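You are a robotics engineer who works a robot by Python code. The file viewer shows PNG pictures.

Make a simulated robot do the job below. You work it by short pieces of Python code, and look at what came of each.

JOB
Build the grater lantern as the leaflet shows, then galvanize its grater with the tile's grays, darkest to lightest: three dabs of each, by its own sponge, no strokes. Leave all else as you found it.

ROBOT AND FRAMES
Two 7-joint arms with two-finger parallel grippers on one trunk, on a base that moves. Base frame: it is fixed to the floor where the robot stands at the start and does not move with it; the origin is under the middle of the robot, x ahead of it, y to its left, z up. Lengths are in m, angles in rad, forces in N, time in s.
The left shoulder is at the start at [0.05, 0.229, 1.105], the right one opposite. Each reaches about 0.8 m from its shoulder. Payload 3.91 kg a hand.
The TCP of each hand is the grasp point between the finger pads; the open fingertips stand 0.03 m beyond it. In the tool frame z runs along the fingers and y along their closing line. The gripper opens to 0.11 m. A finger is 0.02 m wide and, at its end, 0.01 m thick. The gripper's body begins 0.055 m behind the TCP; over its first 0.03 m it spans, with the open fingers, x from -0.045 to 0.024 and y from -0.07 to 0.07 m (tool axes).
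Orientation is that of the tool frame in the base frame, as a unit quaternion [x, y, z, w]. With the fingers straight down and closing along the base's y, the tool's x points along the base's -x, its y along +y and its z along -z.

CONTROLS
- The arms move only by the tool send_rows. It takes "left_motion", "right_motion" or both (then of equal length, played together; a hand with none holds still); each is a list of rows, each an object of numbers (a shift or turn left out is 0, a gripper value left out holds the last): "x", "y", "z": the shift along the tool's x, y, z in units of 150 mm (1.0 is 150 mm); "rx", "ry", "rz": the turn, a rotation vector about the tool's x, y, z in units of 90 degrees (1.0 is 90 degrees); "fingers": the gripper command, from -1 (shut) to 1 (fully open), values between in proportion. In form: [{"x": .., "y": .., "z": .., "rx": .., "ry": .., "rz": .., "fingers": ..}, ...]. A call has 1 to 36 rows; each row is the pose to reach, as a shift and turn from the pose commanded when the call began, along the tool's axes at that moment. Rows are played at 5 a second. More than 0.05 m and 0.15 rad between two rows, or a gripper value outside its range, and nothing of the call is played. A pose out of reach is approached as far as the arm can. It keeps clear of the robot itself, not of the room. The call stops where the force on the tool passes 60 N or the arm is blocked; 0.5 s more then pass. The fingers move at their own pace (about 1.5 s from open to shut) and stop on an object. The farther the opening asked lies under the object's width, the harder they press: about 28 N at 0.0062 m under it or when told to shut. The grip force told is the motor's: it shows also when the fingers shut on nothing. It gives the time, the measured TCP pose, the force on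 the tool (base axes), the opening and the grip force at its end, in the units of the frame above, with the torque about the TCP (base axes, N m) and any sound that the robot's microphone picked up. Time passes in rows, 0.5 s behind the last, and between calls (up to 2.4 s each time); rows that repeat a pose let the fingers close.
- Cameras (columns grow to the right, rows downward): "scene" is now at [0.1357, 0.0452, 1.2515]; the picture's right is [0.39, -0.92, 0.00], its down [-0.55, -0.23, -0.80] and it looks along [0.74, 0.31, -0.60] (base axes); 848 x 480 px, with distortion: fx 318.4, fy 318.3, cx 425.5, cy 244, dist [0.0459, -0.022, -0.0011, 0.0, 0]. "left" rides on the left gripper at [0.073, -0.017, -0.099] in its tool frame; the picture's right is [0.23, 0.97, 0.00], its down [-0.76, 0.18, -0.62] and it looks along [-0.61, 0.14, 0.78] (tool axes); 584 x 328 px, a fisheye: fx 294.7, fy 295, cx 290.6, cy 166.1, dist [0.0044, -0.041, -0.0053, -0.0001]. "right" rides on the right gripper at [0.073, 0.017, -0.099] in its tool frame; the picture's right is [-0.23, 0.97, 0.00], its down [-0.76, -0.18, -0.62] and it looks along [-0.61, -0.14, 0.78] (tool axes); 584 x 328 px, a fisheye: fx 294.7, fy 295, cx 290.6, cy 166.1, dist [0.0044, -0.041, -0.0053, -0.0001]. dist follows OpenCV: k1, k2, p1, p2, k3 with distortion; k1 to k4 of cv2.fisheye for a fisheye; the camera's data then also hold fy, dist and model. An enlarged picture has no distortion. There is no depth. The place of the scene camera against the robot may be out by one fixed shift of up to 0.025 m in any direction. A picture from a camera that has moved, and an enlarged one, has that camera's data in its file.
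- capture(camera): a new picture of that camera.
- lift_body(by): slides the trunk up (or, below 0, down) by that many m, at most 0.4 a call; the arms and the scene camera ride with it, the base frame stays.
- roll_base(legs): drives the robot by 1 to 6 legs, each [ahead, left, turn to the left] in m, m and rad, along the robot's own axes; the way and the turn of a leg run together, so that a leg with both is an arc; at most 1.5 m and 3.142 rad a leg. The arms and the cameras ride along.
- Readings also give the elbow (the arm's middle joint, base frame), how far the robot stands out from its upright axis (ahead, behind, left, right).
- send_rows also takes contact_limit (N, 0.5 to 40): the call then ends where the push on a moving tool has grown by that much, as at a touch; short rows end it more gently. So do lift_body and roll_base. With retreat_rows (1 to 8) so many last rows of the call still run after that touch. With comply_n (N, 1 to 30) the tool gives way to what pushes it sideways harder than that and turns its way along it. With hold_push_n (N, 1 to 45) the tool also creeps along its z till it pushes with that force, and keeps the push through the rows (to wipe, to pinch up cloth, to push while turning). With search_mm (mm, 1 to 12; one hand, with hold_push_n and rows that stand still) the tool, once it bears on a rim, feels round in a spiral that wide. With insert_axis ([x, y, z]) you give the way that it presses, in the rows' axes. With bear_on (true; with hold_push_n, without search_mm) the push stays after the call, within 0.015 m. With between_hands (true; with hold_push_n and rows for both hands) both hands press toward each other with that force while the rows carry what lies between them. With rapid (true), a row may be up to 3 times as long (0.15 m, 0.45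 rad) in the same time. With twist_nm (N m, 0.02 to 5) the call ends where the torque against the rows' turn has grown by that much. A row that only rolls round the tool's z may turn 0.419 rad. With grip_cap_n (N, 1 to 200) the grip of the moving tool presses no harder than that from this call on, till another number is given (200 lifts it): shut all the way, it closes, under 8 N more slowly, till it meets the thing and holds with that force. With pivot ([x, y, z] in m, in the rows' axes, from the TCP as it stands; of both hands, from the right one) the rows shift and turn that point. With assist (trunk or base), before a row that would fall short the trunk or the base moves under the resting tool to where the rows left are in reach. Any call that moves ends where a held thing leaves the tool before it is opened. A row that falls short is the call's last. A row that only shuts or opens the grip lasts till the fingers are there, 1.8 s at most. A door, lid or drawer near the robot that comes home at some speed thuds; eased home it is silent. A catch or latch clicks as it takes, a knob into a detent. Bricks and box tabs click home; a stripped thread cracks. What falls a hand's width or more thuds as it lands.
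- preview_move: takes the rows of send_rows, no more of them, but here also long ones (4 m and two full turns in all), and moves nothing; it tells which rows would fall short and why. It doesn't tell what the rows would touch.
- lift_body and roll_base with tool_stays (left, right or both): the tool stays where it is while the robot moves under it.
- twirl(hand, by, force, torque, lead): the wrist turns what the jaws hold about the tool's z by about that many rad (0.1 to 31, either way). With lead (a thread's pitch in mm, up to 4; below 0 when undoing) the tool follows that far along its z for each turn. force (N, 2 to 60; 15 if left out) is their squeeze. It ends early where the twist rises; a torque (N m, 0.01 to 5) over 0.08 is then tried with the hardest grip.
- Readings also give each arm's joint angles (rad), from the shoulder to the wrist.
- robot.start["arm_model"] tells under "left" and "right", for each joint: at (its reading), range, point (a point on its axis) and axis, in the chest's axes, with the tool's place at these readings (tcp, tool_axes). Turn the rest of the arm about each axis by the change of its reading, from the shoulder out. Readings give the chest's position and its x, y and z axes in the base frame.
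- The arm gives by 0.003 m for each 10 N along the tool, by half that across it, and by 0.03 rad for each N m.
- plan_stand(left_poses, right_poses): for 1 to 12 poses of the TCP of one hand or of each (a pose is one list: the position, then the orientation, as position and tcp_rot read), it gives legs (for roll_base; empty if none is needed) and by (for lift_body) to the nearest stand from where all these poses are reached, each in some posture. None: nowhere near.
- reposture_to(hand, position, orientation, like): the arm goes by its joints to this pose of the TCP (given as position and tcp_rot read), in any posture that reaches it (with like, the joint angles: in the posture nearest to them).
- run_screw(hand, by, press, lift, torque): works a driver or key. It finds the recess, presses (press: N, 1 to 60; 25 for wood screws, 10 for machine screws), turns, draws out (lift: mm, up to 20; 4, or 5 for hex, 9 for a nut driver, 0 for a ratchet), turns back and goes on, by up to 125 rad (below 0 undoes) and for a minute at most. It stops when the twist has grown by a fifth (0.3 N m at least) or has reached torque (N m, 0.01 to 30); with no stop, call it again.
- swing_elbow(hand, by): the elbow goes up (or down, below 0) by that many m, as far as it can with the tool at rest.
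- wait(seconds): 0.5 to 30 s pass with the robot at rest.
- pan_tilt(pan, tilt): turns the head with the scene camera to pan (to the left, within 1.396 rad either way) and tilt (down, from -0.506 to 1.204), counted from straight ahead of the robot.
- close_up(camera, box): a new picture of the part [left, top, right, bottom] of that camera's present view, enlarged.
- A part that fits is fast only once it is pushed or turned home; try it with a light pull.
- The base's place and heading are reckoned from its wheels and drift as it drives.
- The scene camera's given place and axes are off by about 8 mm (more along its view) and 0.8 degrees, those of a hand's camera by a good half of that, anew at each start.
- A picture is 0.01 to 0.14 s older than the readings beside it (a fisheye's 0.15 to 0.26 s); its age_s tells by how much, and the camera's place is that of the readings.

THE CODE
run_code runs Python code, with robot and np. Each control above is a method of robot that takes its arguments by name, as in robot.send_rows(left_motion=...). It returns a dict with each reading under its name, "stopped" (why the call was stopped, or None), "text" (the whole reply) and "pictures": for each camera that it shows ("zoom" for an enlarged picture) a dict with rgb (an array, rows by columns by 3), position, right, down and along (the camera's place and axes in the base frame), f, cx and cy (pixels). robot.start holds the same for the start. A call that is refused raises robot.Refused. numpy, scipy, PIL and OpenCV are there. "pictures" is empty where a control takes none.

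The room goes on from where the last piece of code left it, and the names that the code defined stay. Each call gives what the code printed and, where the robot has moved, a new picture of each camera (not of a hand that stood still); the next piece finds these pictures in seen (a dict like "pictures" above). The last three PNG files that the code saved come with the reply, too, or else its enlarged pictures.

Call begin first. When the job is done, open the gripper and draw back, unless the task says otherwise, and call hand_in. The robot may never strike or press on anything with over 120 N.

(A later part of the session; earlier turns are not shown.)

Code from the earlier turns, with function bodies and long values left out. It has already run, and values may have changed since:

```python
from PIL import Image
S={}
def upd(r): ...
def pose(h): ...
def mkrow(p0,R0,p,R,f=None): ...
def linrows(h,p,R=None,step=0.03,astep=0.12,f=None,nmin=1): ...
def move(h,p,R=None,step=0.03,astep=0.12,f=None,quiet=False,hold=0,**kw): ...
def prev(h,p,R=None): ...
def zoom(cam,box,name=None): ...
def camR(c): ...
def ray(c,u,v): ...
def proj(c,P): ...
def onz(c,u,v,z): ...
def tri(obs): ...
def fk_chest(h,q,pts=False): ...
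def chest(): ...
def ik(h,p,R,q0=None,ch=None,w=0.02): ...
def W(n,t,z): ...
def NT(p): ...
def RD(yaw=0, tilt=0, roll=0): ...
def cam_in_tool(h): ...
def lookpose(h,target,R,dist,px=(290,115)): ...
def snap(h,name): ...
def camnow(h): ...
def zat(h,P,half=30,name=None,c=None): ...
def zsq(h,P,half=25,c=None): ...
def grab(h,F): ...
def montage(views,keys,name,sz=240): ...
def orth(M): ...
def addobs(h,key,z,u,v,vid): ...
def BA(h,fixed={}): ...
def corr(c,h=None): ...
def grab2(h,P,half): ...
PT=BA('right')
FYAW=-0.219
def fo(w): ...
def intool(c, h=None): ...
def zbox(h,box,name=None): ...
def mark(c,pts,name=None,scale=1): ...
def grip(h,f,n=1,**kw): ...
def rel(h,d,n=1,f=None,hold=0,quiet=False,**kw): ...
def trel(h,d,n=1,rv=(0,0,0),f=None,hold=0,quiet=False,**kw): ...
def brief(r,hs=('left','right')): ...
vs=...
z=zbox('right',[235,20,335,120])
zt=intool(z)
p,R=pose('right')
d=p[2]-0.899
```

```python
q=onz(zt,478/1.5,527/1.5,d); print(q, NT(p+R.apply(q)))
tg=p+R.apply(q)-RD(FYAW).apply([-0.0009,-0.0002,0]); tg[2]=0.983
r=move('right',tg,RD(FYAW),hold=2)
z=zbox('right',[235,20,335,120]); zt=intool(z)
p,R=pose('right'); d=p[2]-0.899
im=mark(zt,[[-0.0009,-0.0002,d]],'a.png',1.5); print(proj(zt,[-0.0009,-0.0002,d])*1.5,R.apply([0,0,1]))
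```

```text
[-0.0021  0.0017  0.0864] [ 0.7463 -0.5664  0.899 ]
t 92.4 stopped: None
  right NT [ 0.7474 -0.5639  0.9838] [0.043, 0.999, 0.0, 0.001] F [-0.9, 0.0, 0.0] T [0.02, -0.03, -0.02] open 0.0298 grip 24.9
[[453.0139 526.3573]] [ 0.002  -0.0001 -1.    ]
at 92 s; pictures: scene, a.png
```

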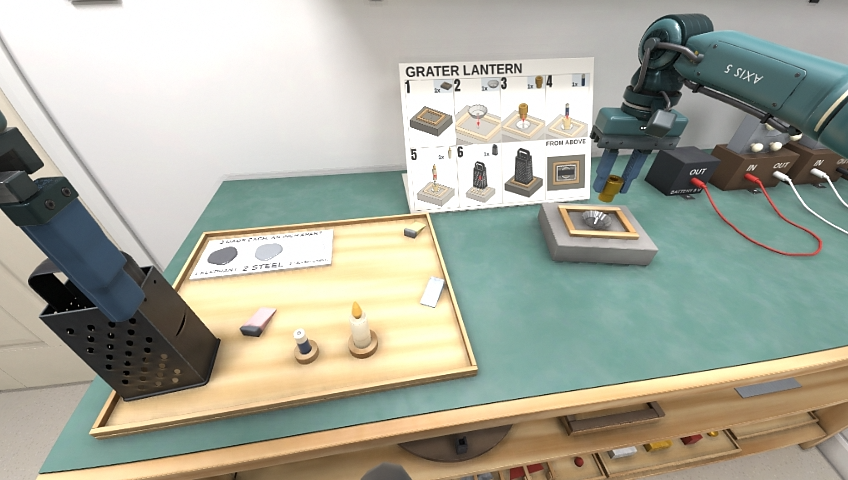

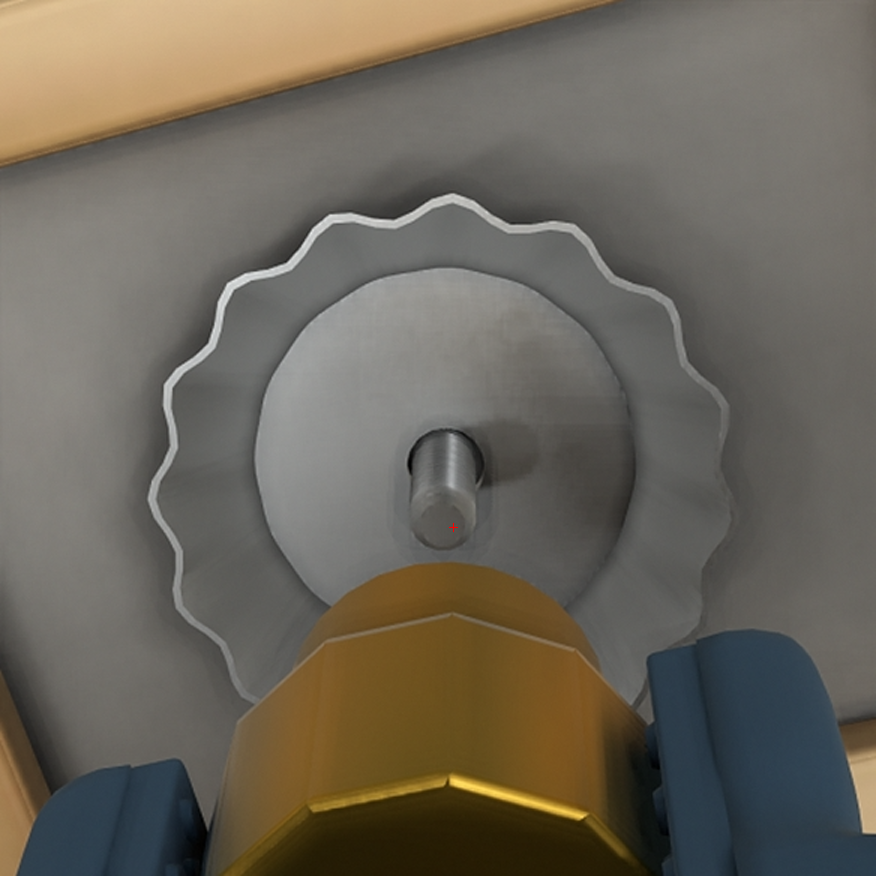

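```python
q=onz(zt,442/1.5,523/1.5,d)-[-0.0009,-0.0002,d]; print(q)
r=trel('right',[q[0],q[1],0.031],4,hold=1)
r=trel('right',[0,0,0.024],16,contact_limit=4,hold=2)
z=zbox('right',[215,40,365,190],'a.png')
z=zbox('scene',[560,170,650,240],'b.png')
```

```text
[ 0.0005 -0.0008 -0.    ]
t 93.6 stopped: None
  right NT [ 0.7465 -0.5633  0.9522] [0.043, 0.999, 0.0, 0.001] F [0.3, -0.3, -0.4] T [0.01, -0.01, 0.01] open 0.0298 grip 24.5
t 97.1 stopped: stopped in row 15 (right hand): the force on the tool changed by as much as was asked; the commanded pose now lies on the row's line, as far along as the tool got
  right NT [ 0.747  -0.5649  0.935 ] [0.042, 0.999, -0.001, 0.002] F [-0.1, 0.0, 1.3] T [0.0, 0.01, 0.06] open 0.0296 grip 23.9
at 97 s; pictures: scene, right, a.png, b.png
```

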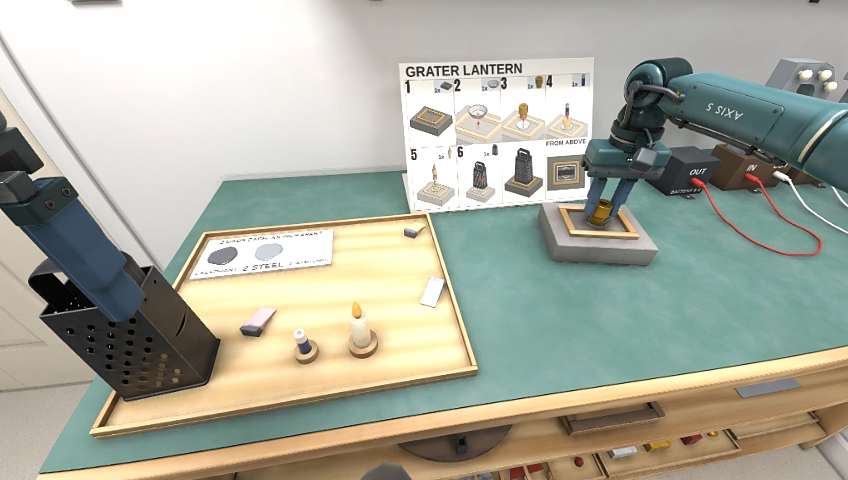

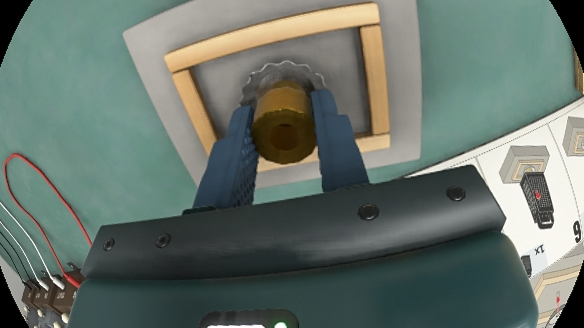

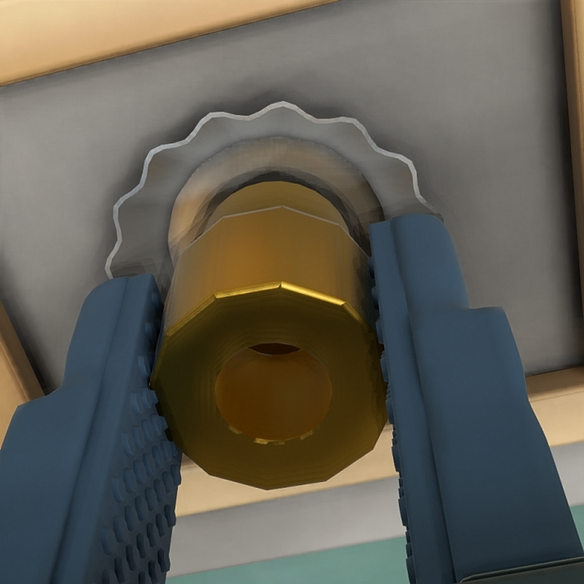

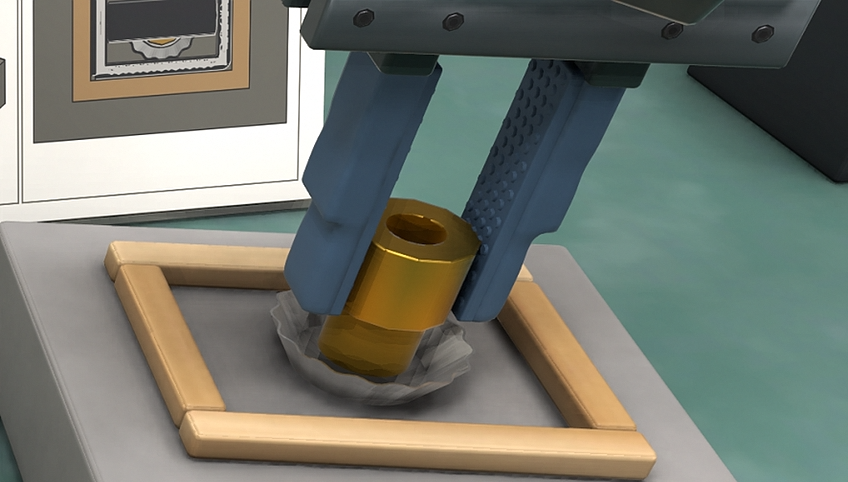

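```python
print(S['right_joint angles'])
for i in range(2):
    r=trel('right',[0,0,0],9,rv=(0,0,2.5),hold=1,hold_push_n=4,twist_nm=0.25)
    print(S['right_joint angles'])
    if r['stopped']: break
z=zbox('scene',[560,170,650,240],'b.png')
```

```text
[1.658, 0.846, -1.655, 1.065, -1.513, 1.581, -2.705]
t 99.4 stopped: None
  right NT [ 0.7484 -0.5659  0.9336] [0.962, 0.275, 0.003, 0.0] F [2.4, -1.8, 1.9] T [-0.07, -0.14, -0.01] open 0.0291 grip 22.7
[1.641, 0.846, -1.621, 1.063, -1.531, 1.59, -0.204]
t 101.7 stopped: None
  right NT [ 0.746  -0.5665  0.9343] [-0.562, 0.827, -0.002, 0.002] F [1.7, -2.1, 3.1] T [-0.12, 0.0, 0.04] open 0.0291 grip 22.2
[1.621, 0.85, -1.587, 1.068, -1.555, 1.602, 2.302]
at 102 s; pictures: scene, right, b.png
```

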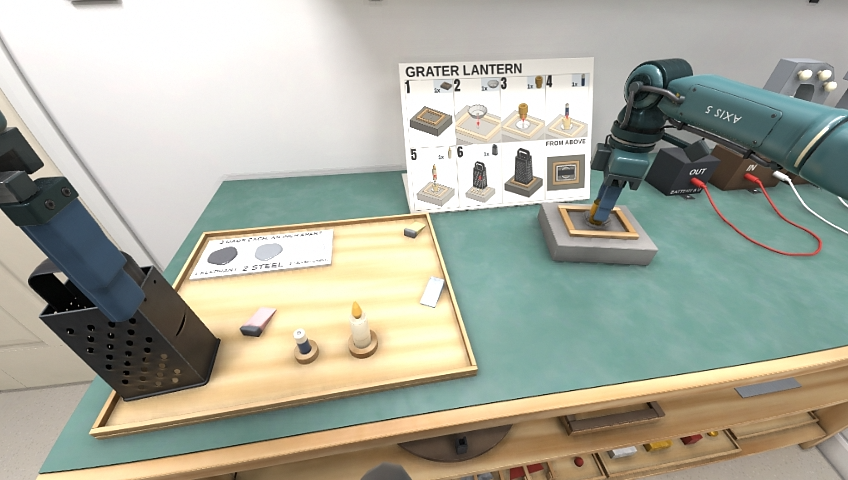

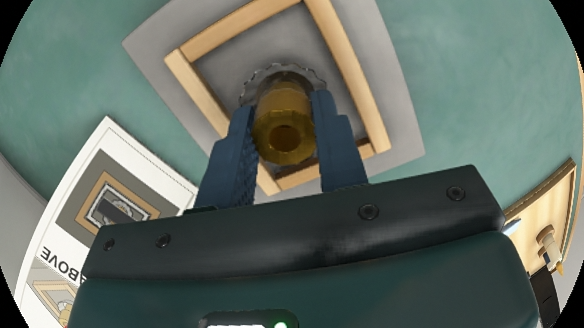

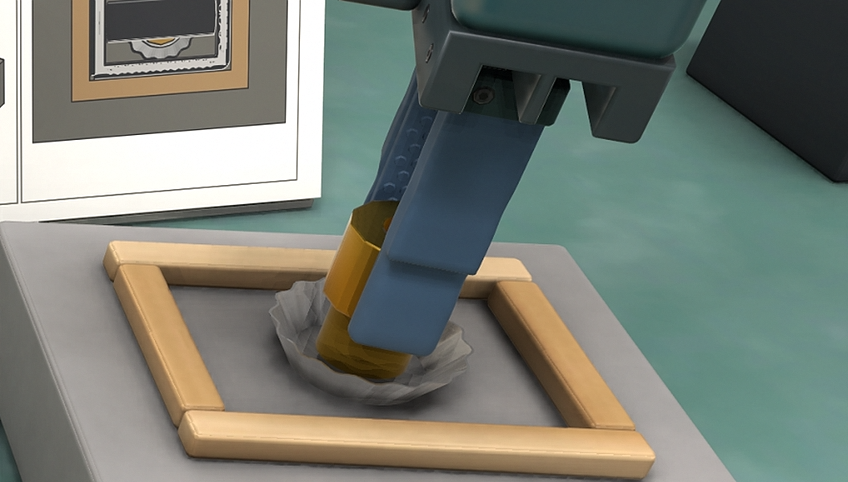

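```python
def stroke(h,w,tw=0.2,push=4,a=2.618):
    trel(h,[0,0,0],1,f=fo(w),hold=1,quiet=True)
    for i in range(2): trel(h,[0,0,0],7,rv=(0,0,-a),quiet=True)
    upd(robot.send_rows(**{h+'_motion':[dict(fingers=-1.)]*2}))
    for i in range(2):
        r=trel(h,[0,0,0],12,rv=(0,0,a),hold=1,hold_push_n=push,twist_nm=tw)
        if r['stopped']: return r
    return r
r=trel('right',[0,0,0],1,f=fo(0.042),hold=1)
p,R=pose('right')
r=move('right',W(0.7472,-0.5662,p[2]),R)
r=trel('right',[0,0,0],2,rv=(0,0,np.pi/6),quiet=True); print(S['right_joint angles'])
for k in range(2):
    r=stroke('right',0.042); print(S['right_joint angles'])
    if r['stopped']: break
z=zbox('scene',[560,170,650,240],'b.png')
```

```text
t 102.8 stopped: None
  right NT [ 0.746  -0.5664  0.9343] [-0.561, 0.828, -0.002, 0.0] F [-0.5, -0.5, 0.2] T [0.0, -0.03, 0.06] open 0.0419 grip 0.1
t 103.4 stopped: None
  right NT [ 0.7472 -0.5644  0.9335] [-0.564, 0.826, -0.002, 0.002] F [-0.6, -0.3, -1.0] T [-0.03, -0.01, 0.01] open 0.0419 grip 0.1
[1.614, 0.846, -1.576, 1.061, -1.555, 1.604, 2.819]
t 112.3 stopped: None
  right NT [ 0.7458 -0.5653  0.9325] [0.997, 0.076, 0.0, 0.001] F [-2.0, -3.4, 2.9] T [-0.01, 0.03, 0.06] open 0.029 grip 24.1
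t 115.1 stopped: None
  right NT [ 0.7467 -0.5653  0.9317] [-0.334, 0.942, 0.0, 0.0] F [-2.9, -3.3, 3.7] T [-0.05, 0.04, 0.03] open 0.029 grip 23.6
[1.511, 0.836, -1.391, 1.054, -1.672, 1.67, 2.805]
t 124.1 stopped: None
  right NT [ 0.7462 -0.5662  0.9276] [0.997, 0.079, 0.001, 0.0] F [-2.7, -3.7, 4.3] T [0.03, 0.02, 0.06] open 0.0307 grip 23.9
t 127.0 stopped: None
  right NT [ 0.7464 -0.5646  0.9285] [-0.332, 0.943, -0.001, -0.001] F [-4.1, -2.7, 3.7] T [0.02, 0.02, 0.0] open 0.0307 grip 23.5
[1.473, 0.831, -1.316, 1.056, -1.719, 1.698, 2.808]
at 127 s; pictures: scene, right, b.png
```

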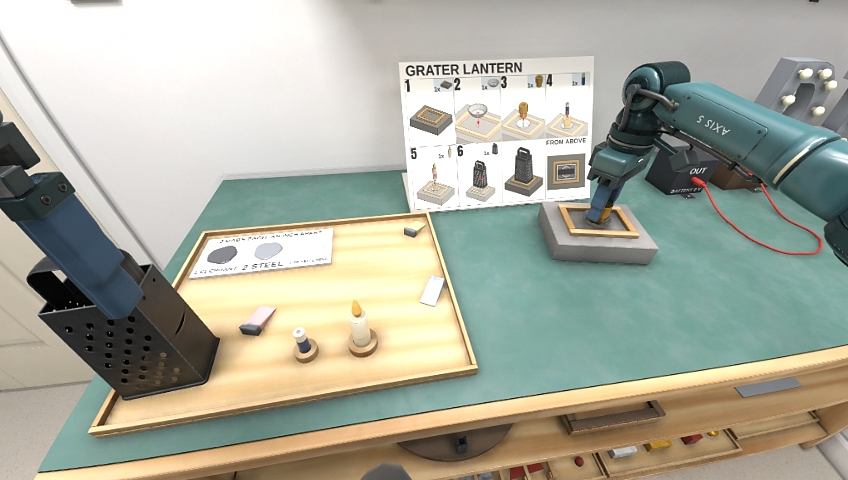

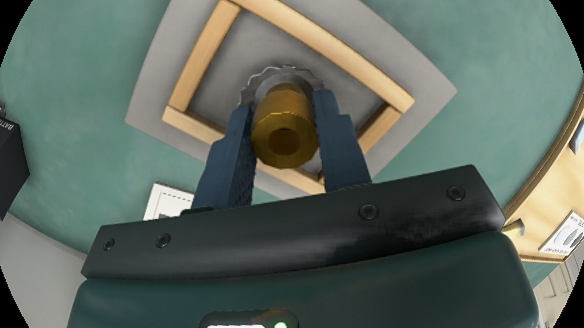

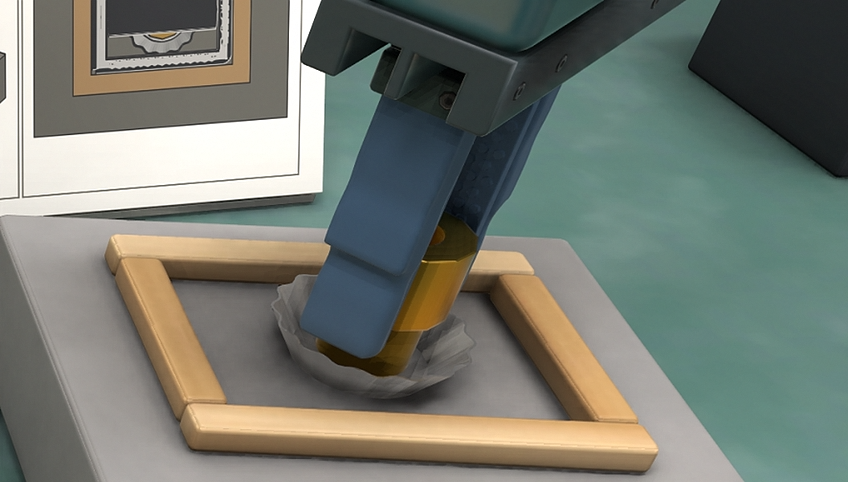

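```python
z=zbox('right',[215,60,365,210],'a.png'); zt=intool(z)
r=trel('right',[0,0,0],1,f=fo(0.042),hold=1)
p,R=pose('right')
r=rel('right',[-0.0006,-0.0005,0.004])
z=zbox('right',[215,60,365,210]); zt=intool(z); mark(zt,[[0,0,0.01]],'b.png',1.5);
```

```text
t 128.1 stopped: None
  right NT [ 0.7467 -0.5644  0.9287] [-0.333, 0.943, 0.0, 0.0] F [0.1, -0.8, -0.1] T [0.01, -0.03, 0.01] open 0.0419 grip 0.1
t 128.6 stopped: None
  right NT [ 0.7486 -0.5641  0.9289] [-0.332, 0.943, 0.0, 0.0] F [0.0, 0.0, 0.2] T [0.02, 0.01, -0.01] open 0.0419 grip 0.1
at 129 s; pictures: scene, right, a.png, b.png
```

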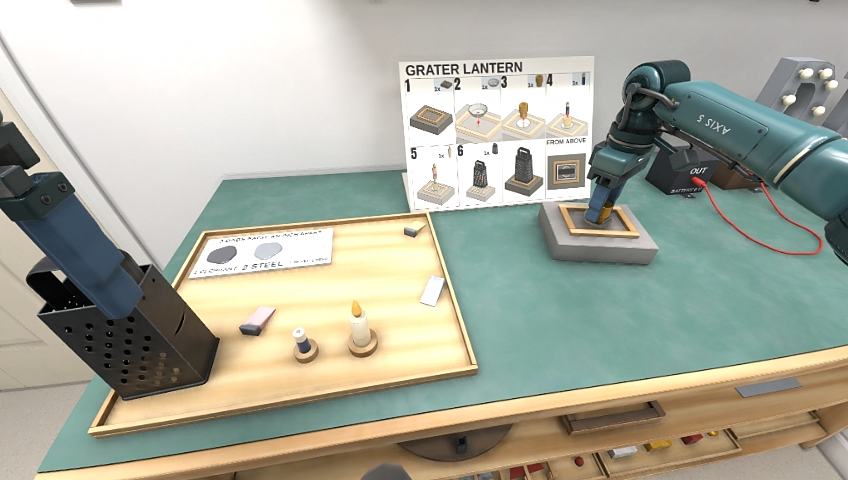

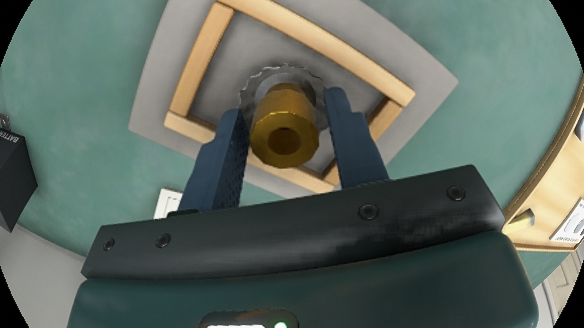

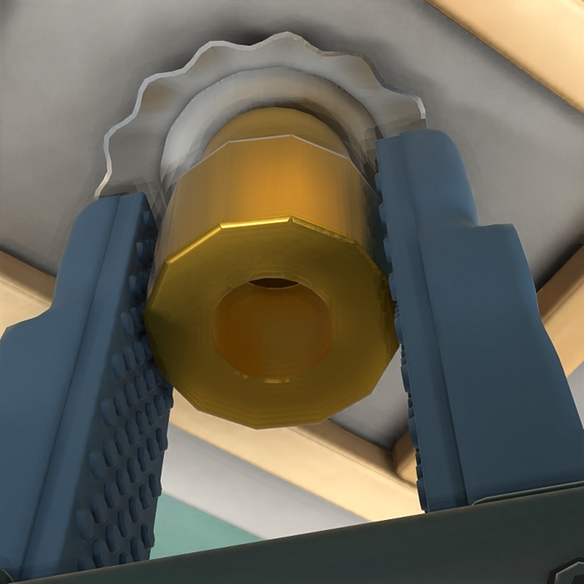

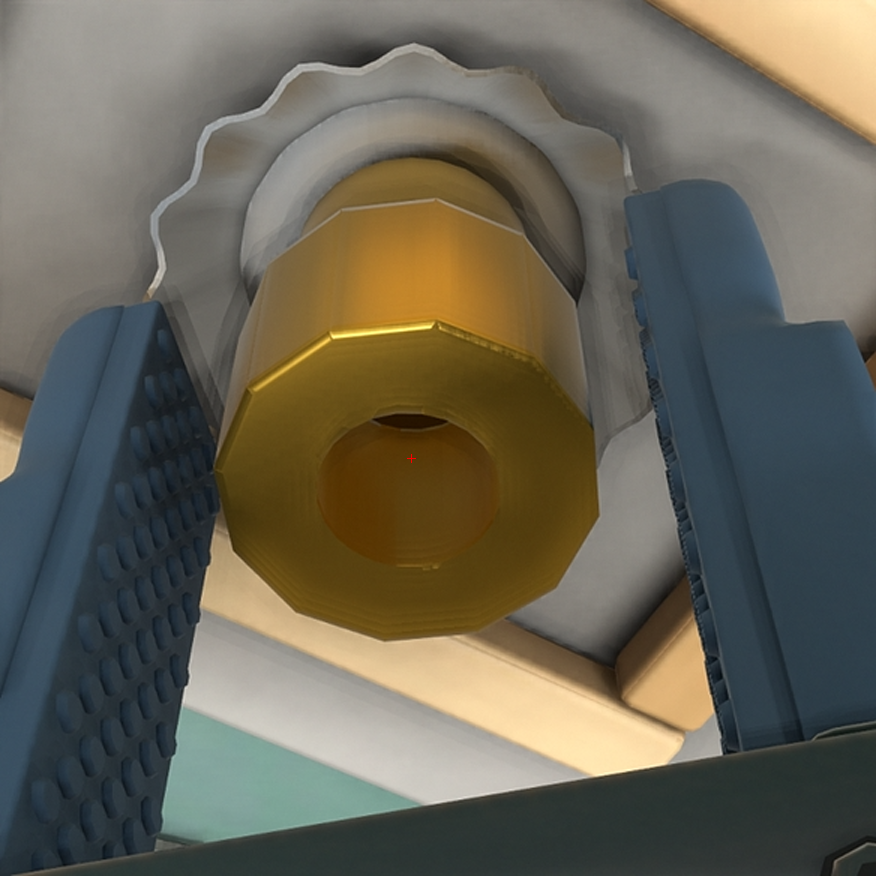

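```python
r=upd(robot.wait(seconds=1)); print(r['text'])
z=zbox('right',[215,60,365,210]); zt=intool(z); mark(zt,[[0,0,0.01]],'b.png',1.5);
```

```text
time: 129.6
left_position: [0.4478, 0.1129, 1.1149]
left_tcp_rot: [-0.068, 0.998, 0.0, 0.0]
left_wrist_force: [-0.4, -0.6, 0.5]
left_mean force: [-0.02, 0.23, 0.0]
left_torque: [-0.01, 0.02, 0.01]
left_opening: 0.1102
left_grasp_force: 0.0
left_joint angles: [-0.152, 2.293, 0.763, 2.217, -0.698, 1.497, -2.183]
left_elbow: [0.233, 0.3234, 1.3098]
right_position: [0.8178, -0.458, 0.929]
right_tcp_rot: [-0.332, 0.943, 0.0, 0.0]
right_wrist_force: [-0.5, -0.2, 0.1]
right_mean force: [-0.05, 0.24, -0.02]
right_torque: [-0.01, 0.03, -0.02]
right_opening: 0.0419
right_grasp_force: 0.2
right_joint angles: [1.475, 0.831, -1.314, 1.059, -1.719, 1.7, 2.812]
right_elbow: [0.5291, -0.5417, 1.0871]
trunk travel left (down, up): [-0.32, 0.183]
robot x, y, heading: [0.1979, -0.138, 0.131]
stands out: [0.618, 0.295, 0.523, 0.51]
chest position: [0.199, -0.1375, 1.0998]
chest axes: [[0.9907, 0.136, 0.0], [-0.136, 0.9907, 0.0], [0.0, 0.0, 1.0]]
head pan, tilt: [-0.148, 0.702]
at 130 s; pictures: scene, b.png
```

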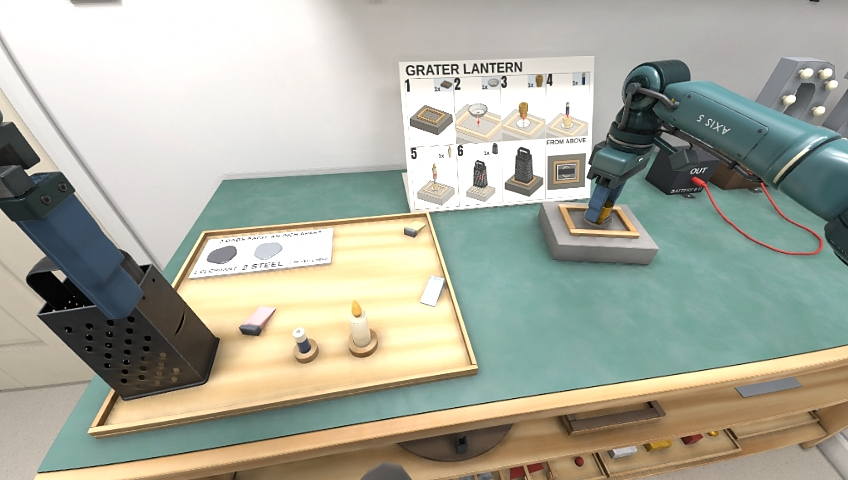

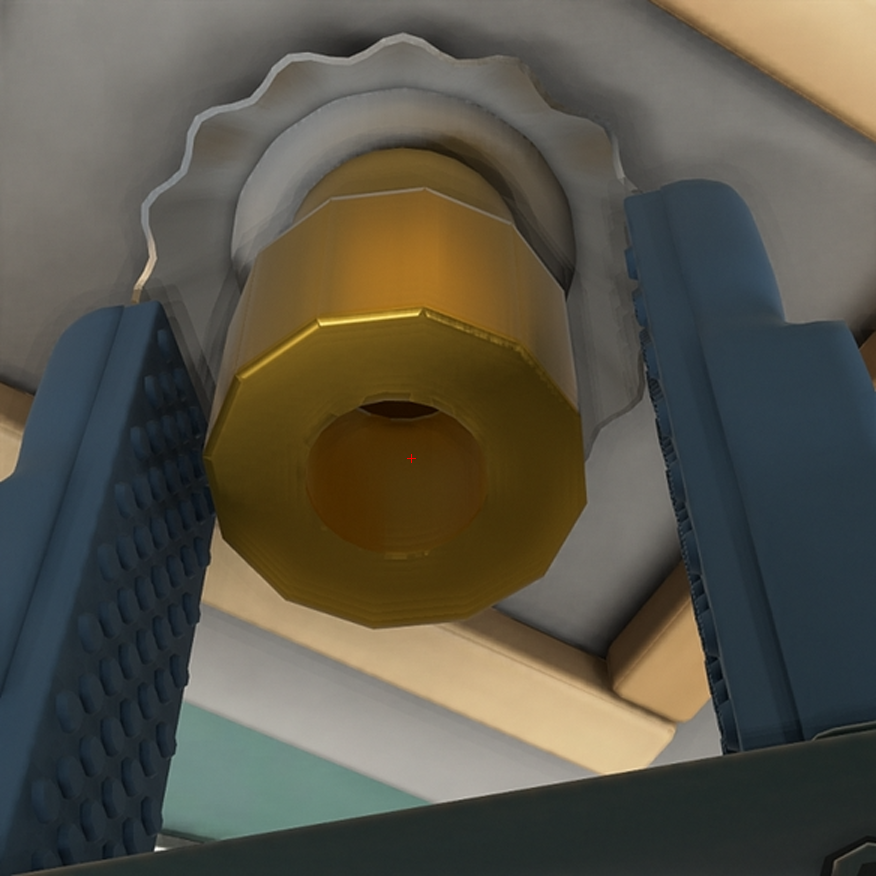

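```python
vs=np.array([(424,309),(520,342),(580,414),(587,503),(546,576),(467,620),(375,629),(281,597),(221,534),(205,457),(235,376),(317,320)])/1.5
for zz in(0.004,0.006,0.008):
    Q=np.array([onz(zt,u,v,zz) for u,v in vs]); c_=Q.mean(0); print(c_,np.linalg.norm(Q-c_,axis=1).mean()*2,(np.degrees(np.arctan2(Q[:,1]-c_[1],Q[:,0]-c_[0]))+15)%30-15)
```

```text
[ 0.002  -0.0005  0.004 ] 0.030261303179883476 [-8.0386 -9.0297 -9.4074 -7.9875 -8.4239 -8.4773 -8.7978 -6.6341 -6.8881
 -8.6438 -8.8803 -8.5237]
[ 0.0008 -0.0009  0.006 ] 0.030836793846759834 [-8.0386 -9.0297 -9.4074 -7.9875 -8.4239 -8.4773 -8.7978 -6.6341 -6.8881
 -8.6438 -8.8803 -8.5237]
[-0.0005 -0.0013  0.008 ] 0.031412284513636195 [-8.0386 -9.0297 -9.4074 -7.9875 -8.4239 -8.4773 -8.7978 -6.6341 -6.8881
 -8.6438 -8.8803 -8.5237]
at 130 s; pictures: none, as the robot has not moved
```

```python
r=trel('right',[0.0005,-0.001,-0.004],2,rv=(0,0,np.radians(6.7)),hold=2)
def stroke(h,w,tw=0.2,push=3,a=2.618,lift=0.0015):
    trel(h,[0,0,0],1,f=fo(w),hold=1,quiet=True)
    for i in range(2): trel(h,[0,0,-lift/2],7,rv=(0,0,-a),quiet=True,hold=i*2)
    upd(robot.send_rows(**{h+'_motion':[dict(fingers=-1.)]*2}))
    for i in range(2):
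        r=trel(h,[0,0,0],16,rv=(0,0,a),hold=1,hold_push_n=push,twist_nm=tw)
        if r['stopped']: return r
    return r
for k in range(2):
    r=stroke('right',0.044); print(S['right_joint angles'])
    if r['stopped']: break
z=zbox('scene',[560,170,650,240],'b.png')
```

```text
t 130.5 stopped: None
  right NT [ 0.7479 -0.5661  0.933 ] [-0.274, 0.962, 0.001, 0.0] F [-1.0, 0.5, -0.1] T [0.02, -0.01, -0.01] open 0.0419 grip 0.0
t 139.6 stopped: None
  right NT [ 0.7458 -0.5651  0.935 ] [1.0, 0.017, 0.001, -0.001] F [-2.9, -0.2, 3.9] T [0.0, 0.05, 0.0] open 0.029 grip 22.4
t 143.2 stopped: None
  right NT [ 0.7458 -0.5651  0.9346] [-0.277, 0.961, 0.001, 0.001] F [0.8, -0.1, 2.4] T [0.04, 0.01, 0.02] open 0.029 grip 22.1
[1.417, 0.82, -1.18, 1.063, -1.801, 1.756, 2.918]
t 153.0 stopped: None
  right NT [ 0.7466 -0.5652  0.9341] [1.0, 0.016, 0.001, 0.0] F [-3.3, 0.5, 3.7] T [-0.01, 0.02, 0.0] open 0.0307 grip 23.0
t 156.9 stopped: stopped in row 13 (right hand): the torque grew by the amount asked; the commanded pose is now the measured one
  right NT [ 0.746  -0.5651  0.9348] [-0.57, 0.822, 0.0, 0.002] F [0.1, 0.0, 0.6] T [0.01, 0.03, -0.13] open 0.0304 grip 23.0
[1.395, 0.815, -1.138, 1.063, -1.826, 1.768, 2.26]
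at 157 s; pictures: scene, right, b.png
```

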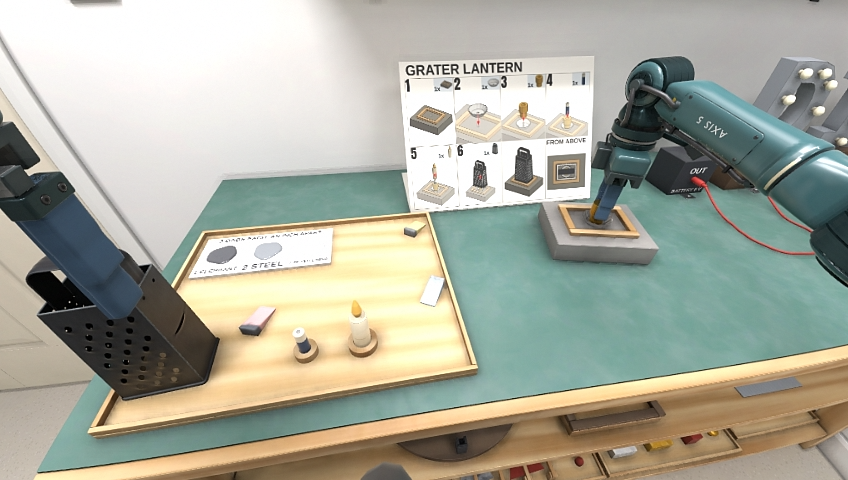

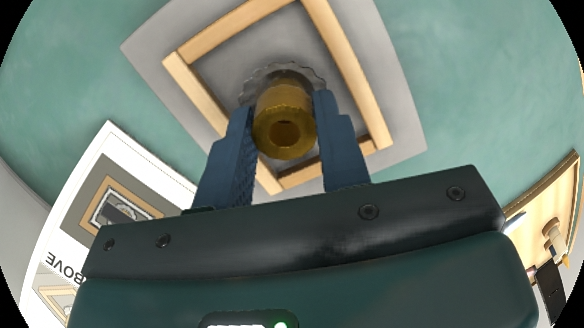

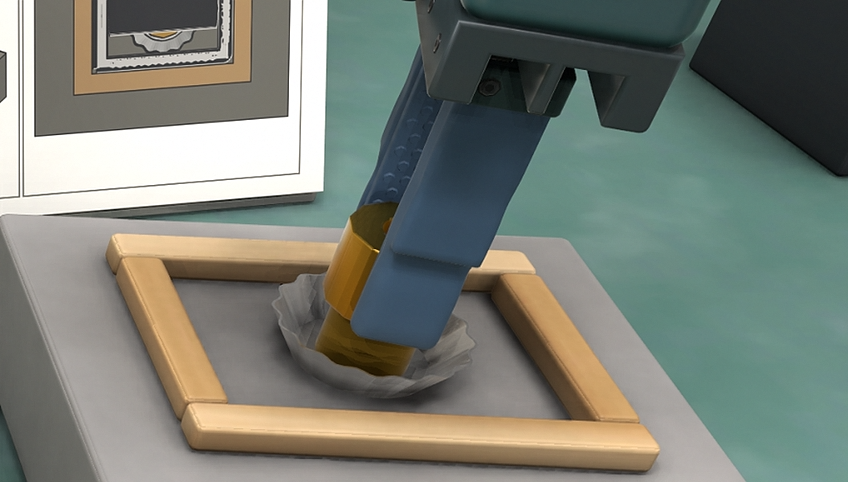

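```python
q0=S['right_joint angles'][6]
r=upd(robot.wait(seconds=0.6)); brief(r,('right',))
r=trel('right',[0,0,0],20,rv=(0,0,0.4),twist_nm=0.33); print(S['right_joint angles'][6]-q0)
r=upd(robot.wait(seconds=0.6)); brief(r,('right',))
r=trel('right',[0,0,-0.005],10,contact_limit=5)
z=zbox('right',[215,60,365,210],'a.png')
```

```text
t 157.5 stopped: None
  right NT [ 0.746  -0.5651  0.9348] [-0.571, 0.821, 0.001, 0.003] F [-1.3, 0.2, 0.8] T [-0.01, 0.04, -0.07] open 0.0304 grip 22.8
t 162.9 stopped: None
  right NT [ 0.7461 -0.565   0.9348] [-0.406, 0.914, -0.001, 0.002] F [-3.1, -0.2, -0.8] T [0.04, 0.02, 0.29] open 0.0304 grip 23.0
0.37200000000000033
t 163.5 stopped: None
  right NT [ 0.7461 -0.565   0.9348] [-0.401, 0.916, 0.0, 0.001] F [-4.4, -0.4, -1.1] T [0.01, -0.02, 0.19] open 0.0304 grip 22.6
t 165.6 stopped: stopped in row 8 (right hand): the force on the tool changed by as much as was asked; the commanded pose now lies on the row's line, as far along as the tool got
  right NT [ 0.7461 -0.565   0.9348] [-0.4, 0.917, 0.0, 0.001] F [0.2, 0.1, -0.1] T [-0.01, 0.03, 0.07] open 0.0304 grip 22.9
at 166 s; pictures: scene, right, a.png
```

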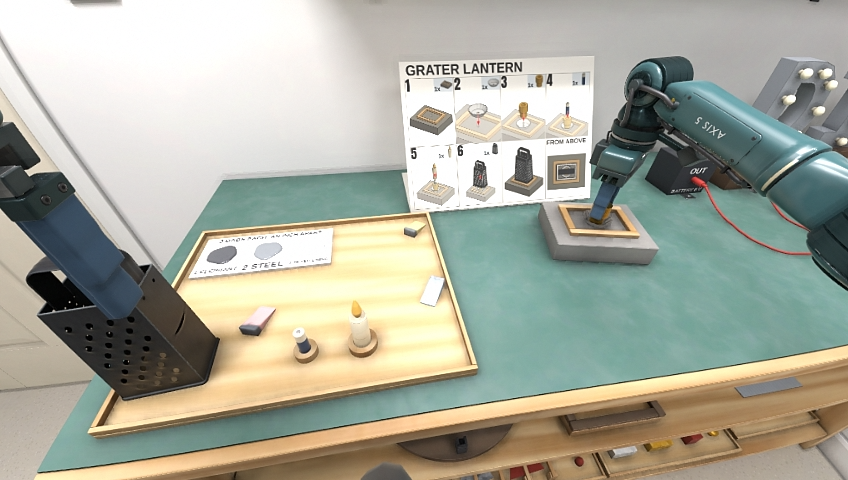

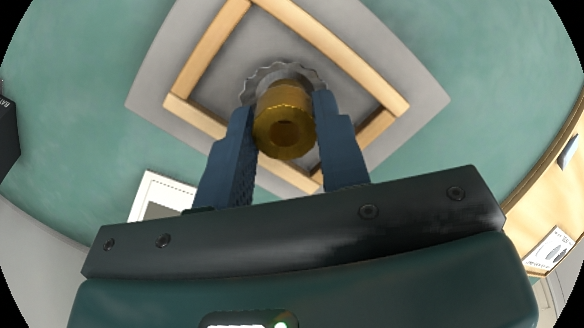

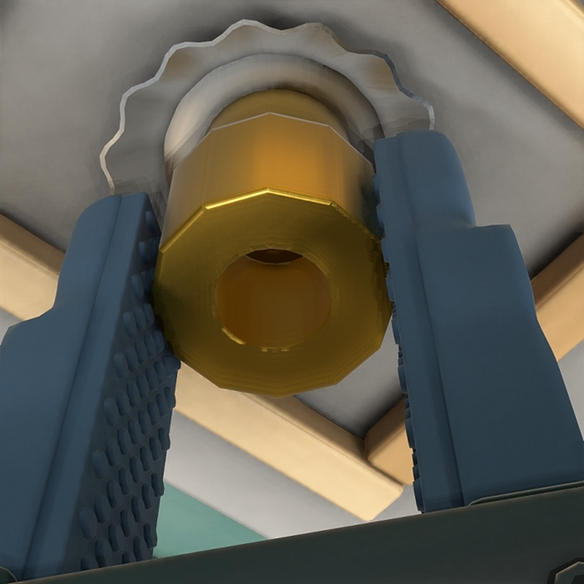

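```python
q0=S['right_joint angles'][6]
r=trel('right',[0,0,0],20,rv=(0,0,0.3),twist_nm=0.33); print(S['right_joint angles'][6]-q0)
r=upd(robot.wait(seconds=0.6)); brief(r,('right',))
z=zbox('right',[215,60,365,210],'a.png')
z=zbox('scene',[560,170,650,240],'b.png')
```

```text
t 171.2 stopped: stopped in row 16 (right hand): the torque grew by the amount asked; the commanded pose is now the measured one
  right NT [ 0.7462 -0.565   0.9348] [-0.304, 0.953, 0.0, 0.003] F [1.0, 0.4, -0.2] T [0.03, 0.03, -0.06] open 0.0304 grip 22.7
0.20500000000000007
t 171.8 stopped: None
  right NT [ 0.7462 -0.565   0.9348] [-0.304, 0.953, 0.0, 0.003] F [-0.1, -0.7, 0.2] T [-0.02, -0.01, 0.01] open 0.0304 grip 23.0
at 172 s; pictures: scene, right, a.png, b.png
```

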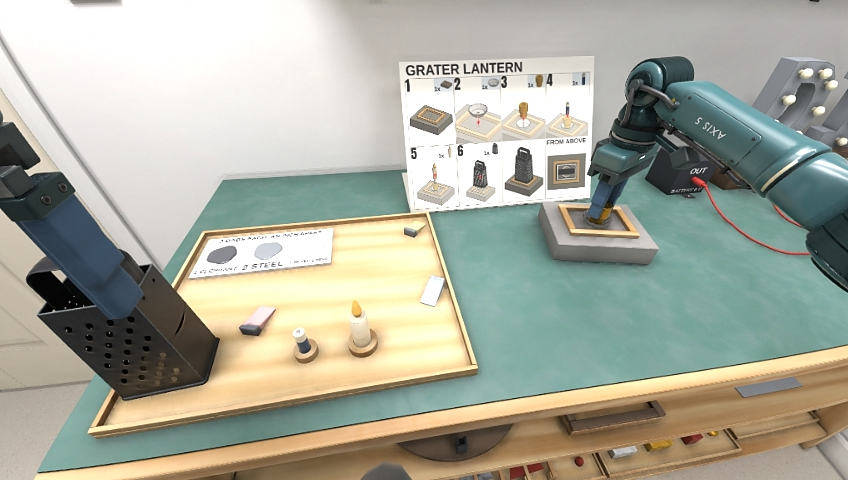

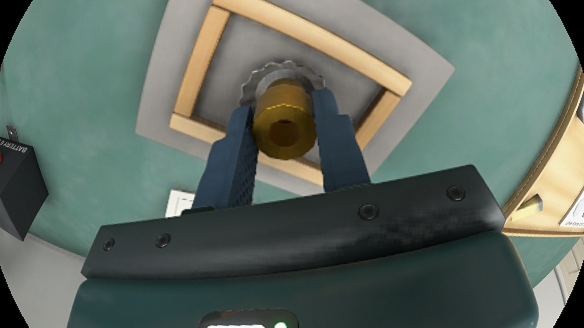

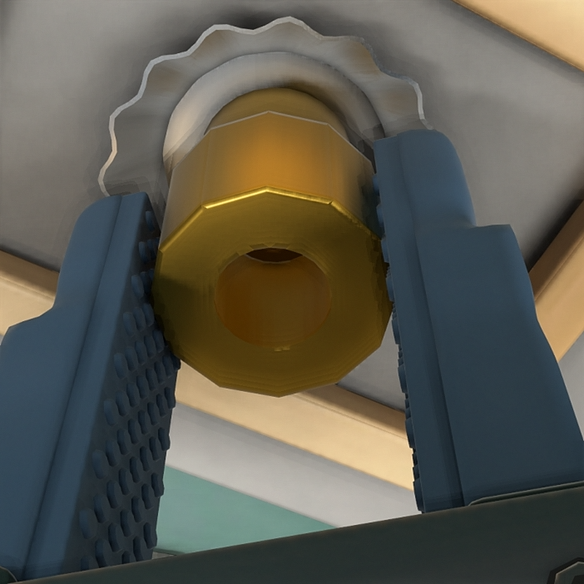

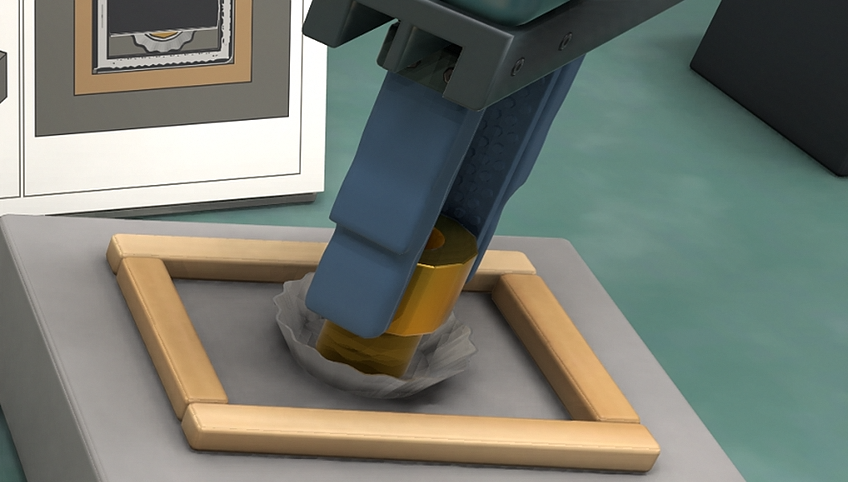

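```python
r=trel('right',[0,0,0],1,f=fo(0.05),hold=1)
r=trel('right',[0,0,-0.065],4,quiet=True)
r=trel('right',[0,0,0],7,rv=(0,0,-2.6),quiet=True)
r=upd(robot.swing_elbow(hand='right',by=0.08)); print(S['right_joint angles'],S['right_elbow'])
r=trel('right',[0,0,0],5,rv=(0,0,-1.6),quiet=True); print(S['right_joint angles'])
H0=W(0.7462,-0.565,0.920)
hv=[]
for yaw in(-1.3,FYAW+0.1):
    p=lookpose('right',H0,RD(yaw),0.2,(290,110)); print(NT(p))
    r=move('right',p,RD(yaw),hold=3)
    hv.append(zsq('right',H0-[0,0,0.01],50))
Image.fromarray(np.hstack([z['rgb'] for z in hv])).save('a.png')
print([proj(corr(z),H0) for z in hv],S['right_joint angles'])
```

```text
t 172.8 stopped: None
  right NT [ 0.7462 -0.565   0.9348] [-0.304, 0.953, 0.0, 0.003] F [-0.4, 0.3, 0.3] T [0.01, 0.02, 0.04] open 0.0505 grip 0.0
[1.951, 0.787, -2.005, 1.016, -1.262, 1.578, 0.232] [0.5251, -0.537, 1.1819]
[1.906, 0.798, -1.909, 1.011, -1.323, 1.616, -1.363]
[ 0.746  -0.5471  0.9982]
t 180.3 stopped: None
  right NT [ 0.7472 -0.5486  0.9963] [0.553, 0.833, 0.0, 0.0] F [-0.3, -0.5, -0.3] T [-0.04, 0.01, 0.02] open 0.0505 grip 0.1
[ 0.7296 -0.5584  0.9982]
t 183.0 stopped: None
  right NT [ 0.7284 -0.5582  0.9989] [-0.013, 1.0, 0.002, 0.001] F [0.2, 0.4, 0.7] T [0.0, -0.01, -0.02] open 0.0505 grip 0.1
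[array([[268.6472, 306.9083]]), array([[272.7706, 306.9619]])] [1.901, 0.871, -1.845, 1.147, -1.368, 1.637, -2.772]
at 183 s; pictures: scene, right, a.png
```

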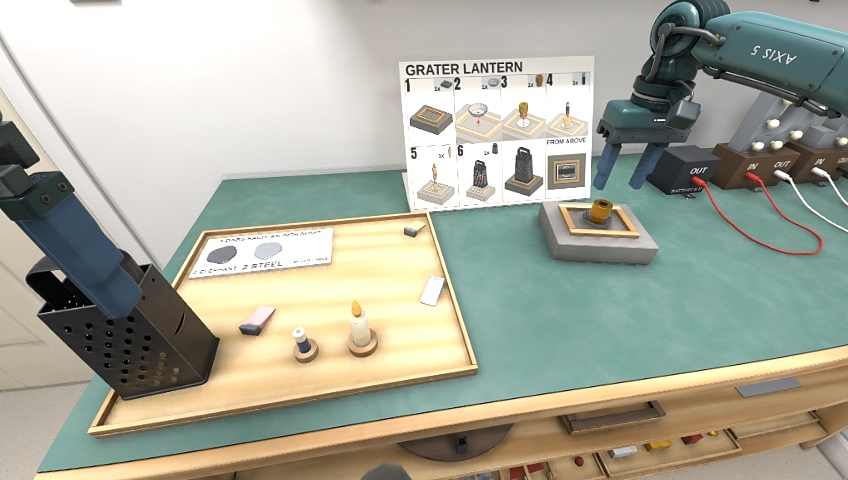

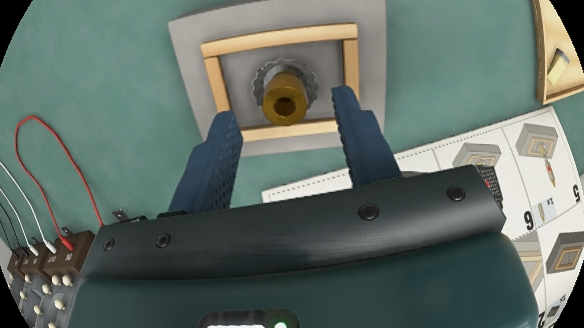

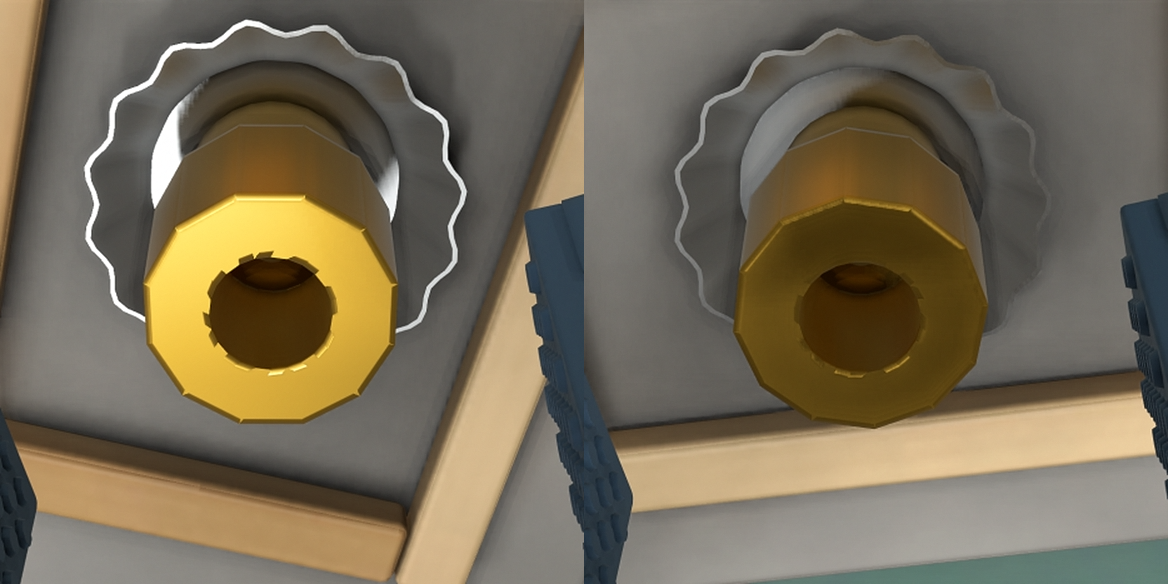

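```python
P,e=tri([(corr(hv[0]),270.5,313.5),(corr(hv[1]),277,319)]);print(NT(P),e); MOUTH=P
prev('left',W(0.47,0.24,1.13),RD(0))
r=move('left',W(0.47,0.24,1.13),RD(0)); print(S['left_joint angles'])
r=move('right',W(0.6,-0.3,1.03),RD(0),f=fo(0.06),quiet=True)
av=[]
for yaw,tg in((1.3,W(0.563,-0.085,0.90)),(-0.2,W(0.563,-0.095,0.90))):
    p=lookpose('right',tg,RD(yaw),0.235,(290,100)); print(NT(p),ik('right',p,RD(yaw))[:3])
    r=move('right',p,RD(yaw),hold=3)
    av.append((zsq('right',PT['batt']-[0,0,0.015],40),zsq('right',PT['ctip']-[0,0,0.03],60)))
Image.fromarray(np.hstack([z[0]['rgb'] for z in av])).save('a.png')
Image.fromarray(np.hstack([z[1]['rgb'] for z in av])).save('b.png')
```

```text
[ 0.7465 -0.5645  0.9229] [0.0001, 0.0001]
every row is in reach
t 184.9 stopped: None
  left NT [0.469  0.2399 1.1282] [-0.068, 0.998, -0.002, -0.001] F [0.2, -0.3, 0.2] T [0.03, 0.02, -0.02] open 0.1102 grip 0.0
[0.232, 1.84, 0.356, 1.976, -1.052, 1.976, -2.611]
[ 0.5495 -0.1084  1.0127] (array([ 1.899 ,  0.1203, -1.5884,  1.6684, -1.2446,  1.5615, -2.8965]), np.float64(1.2677349429429184e-05), np.float64(0.00011373071197597084))
t 190.1 stopped: None
  right NT [ 0.5511 -0.1092  1.0128] [-0.659, 0.752, 0.002, -0.001] F [0.8, -0.3, 0.3] T [0.0, -0.02, -0.01] open 0.0602 grip 0.1
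[ 0.5387 -0.0832  1.0127] (array([ 2.0213,  0.0332, -1.7027,  1.6261, -1.1239,  1.4422, -1.4068]), np.float64(5.041100676310478e-06), np.float64(5.0991546613182994e-05))
t 193.4 stopped: None
  right NT [ 0.5383 -0.0836  1.011 ] [0.034, 0.999, -0.003, 0.002] F [-0.2, -0.8, -0.4] T [-0.01, -0.04, -0.02] open 0.0602 grip 0.0
at 193 s; pictures: scene, right, left, a.png, b.png
```

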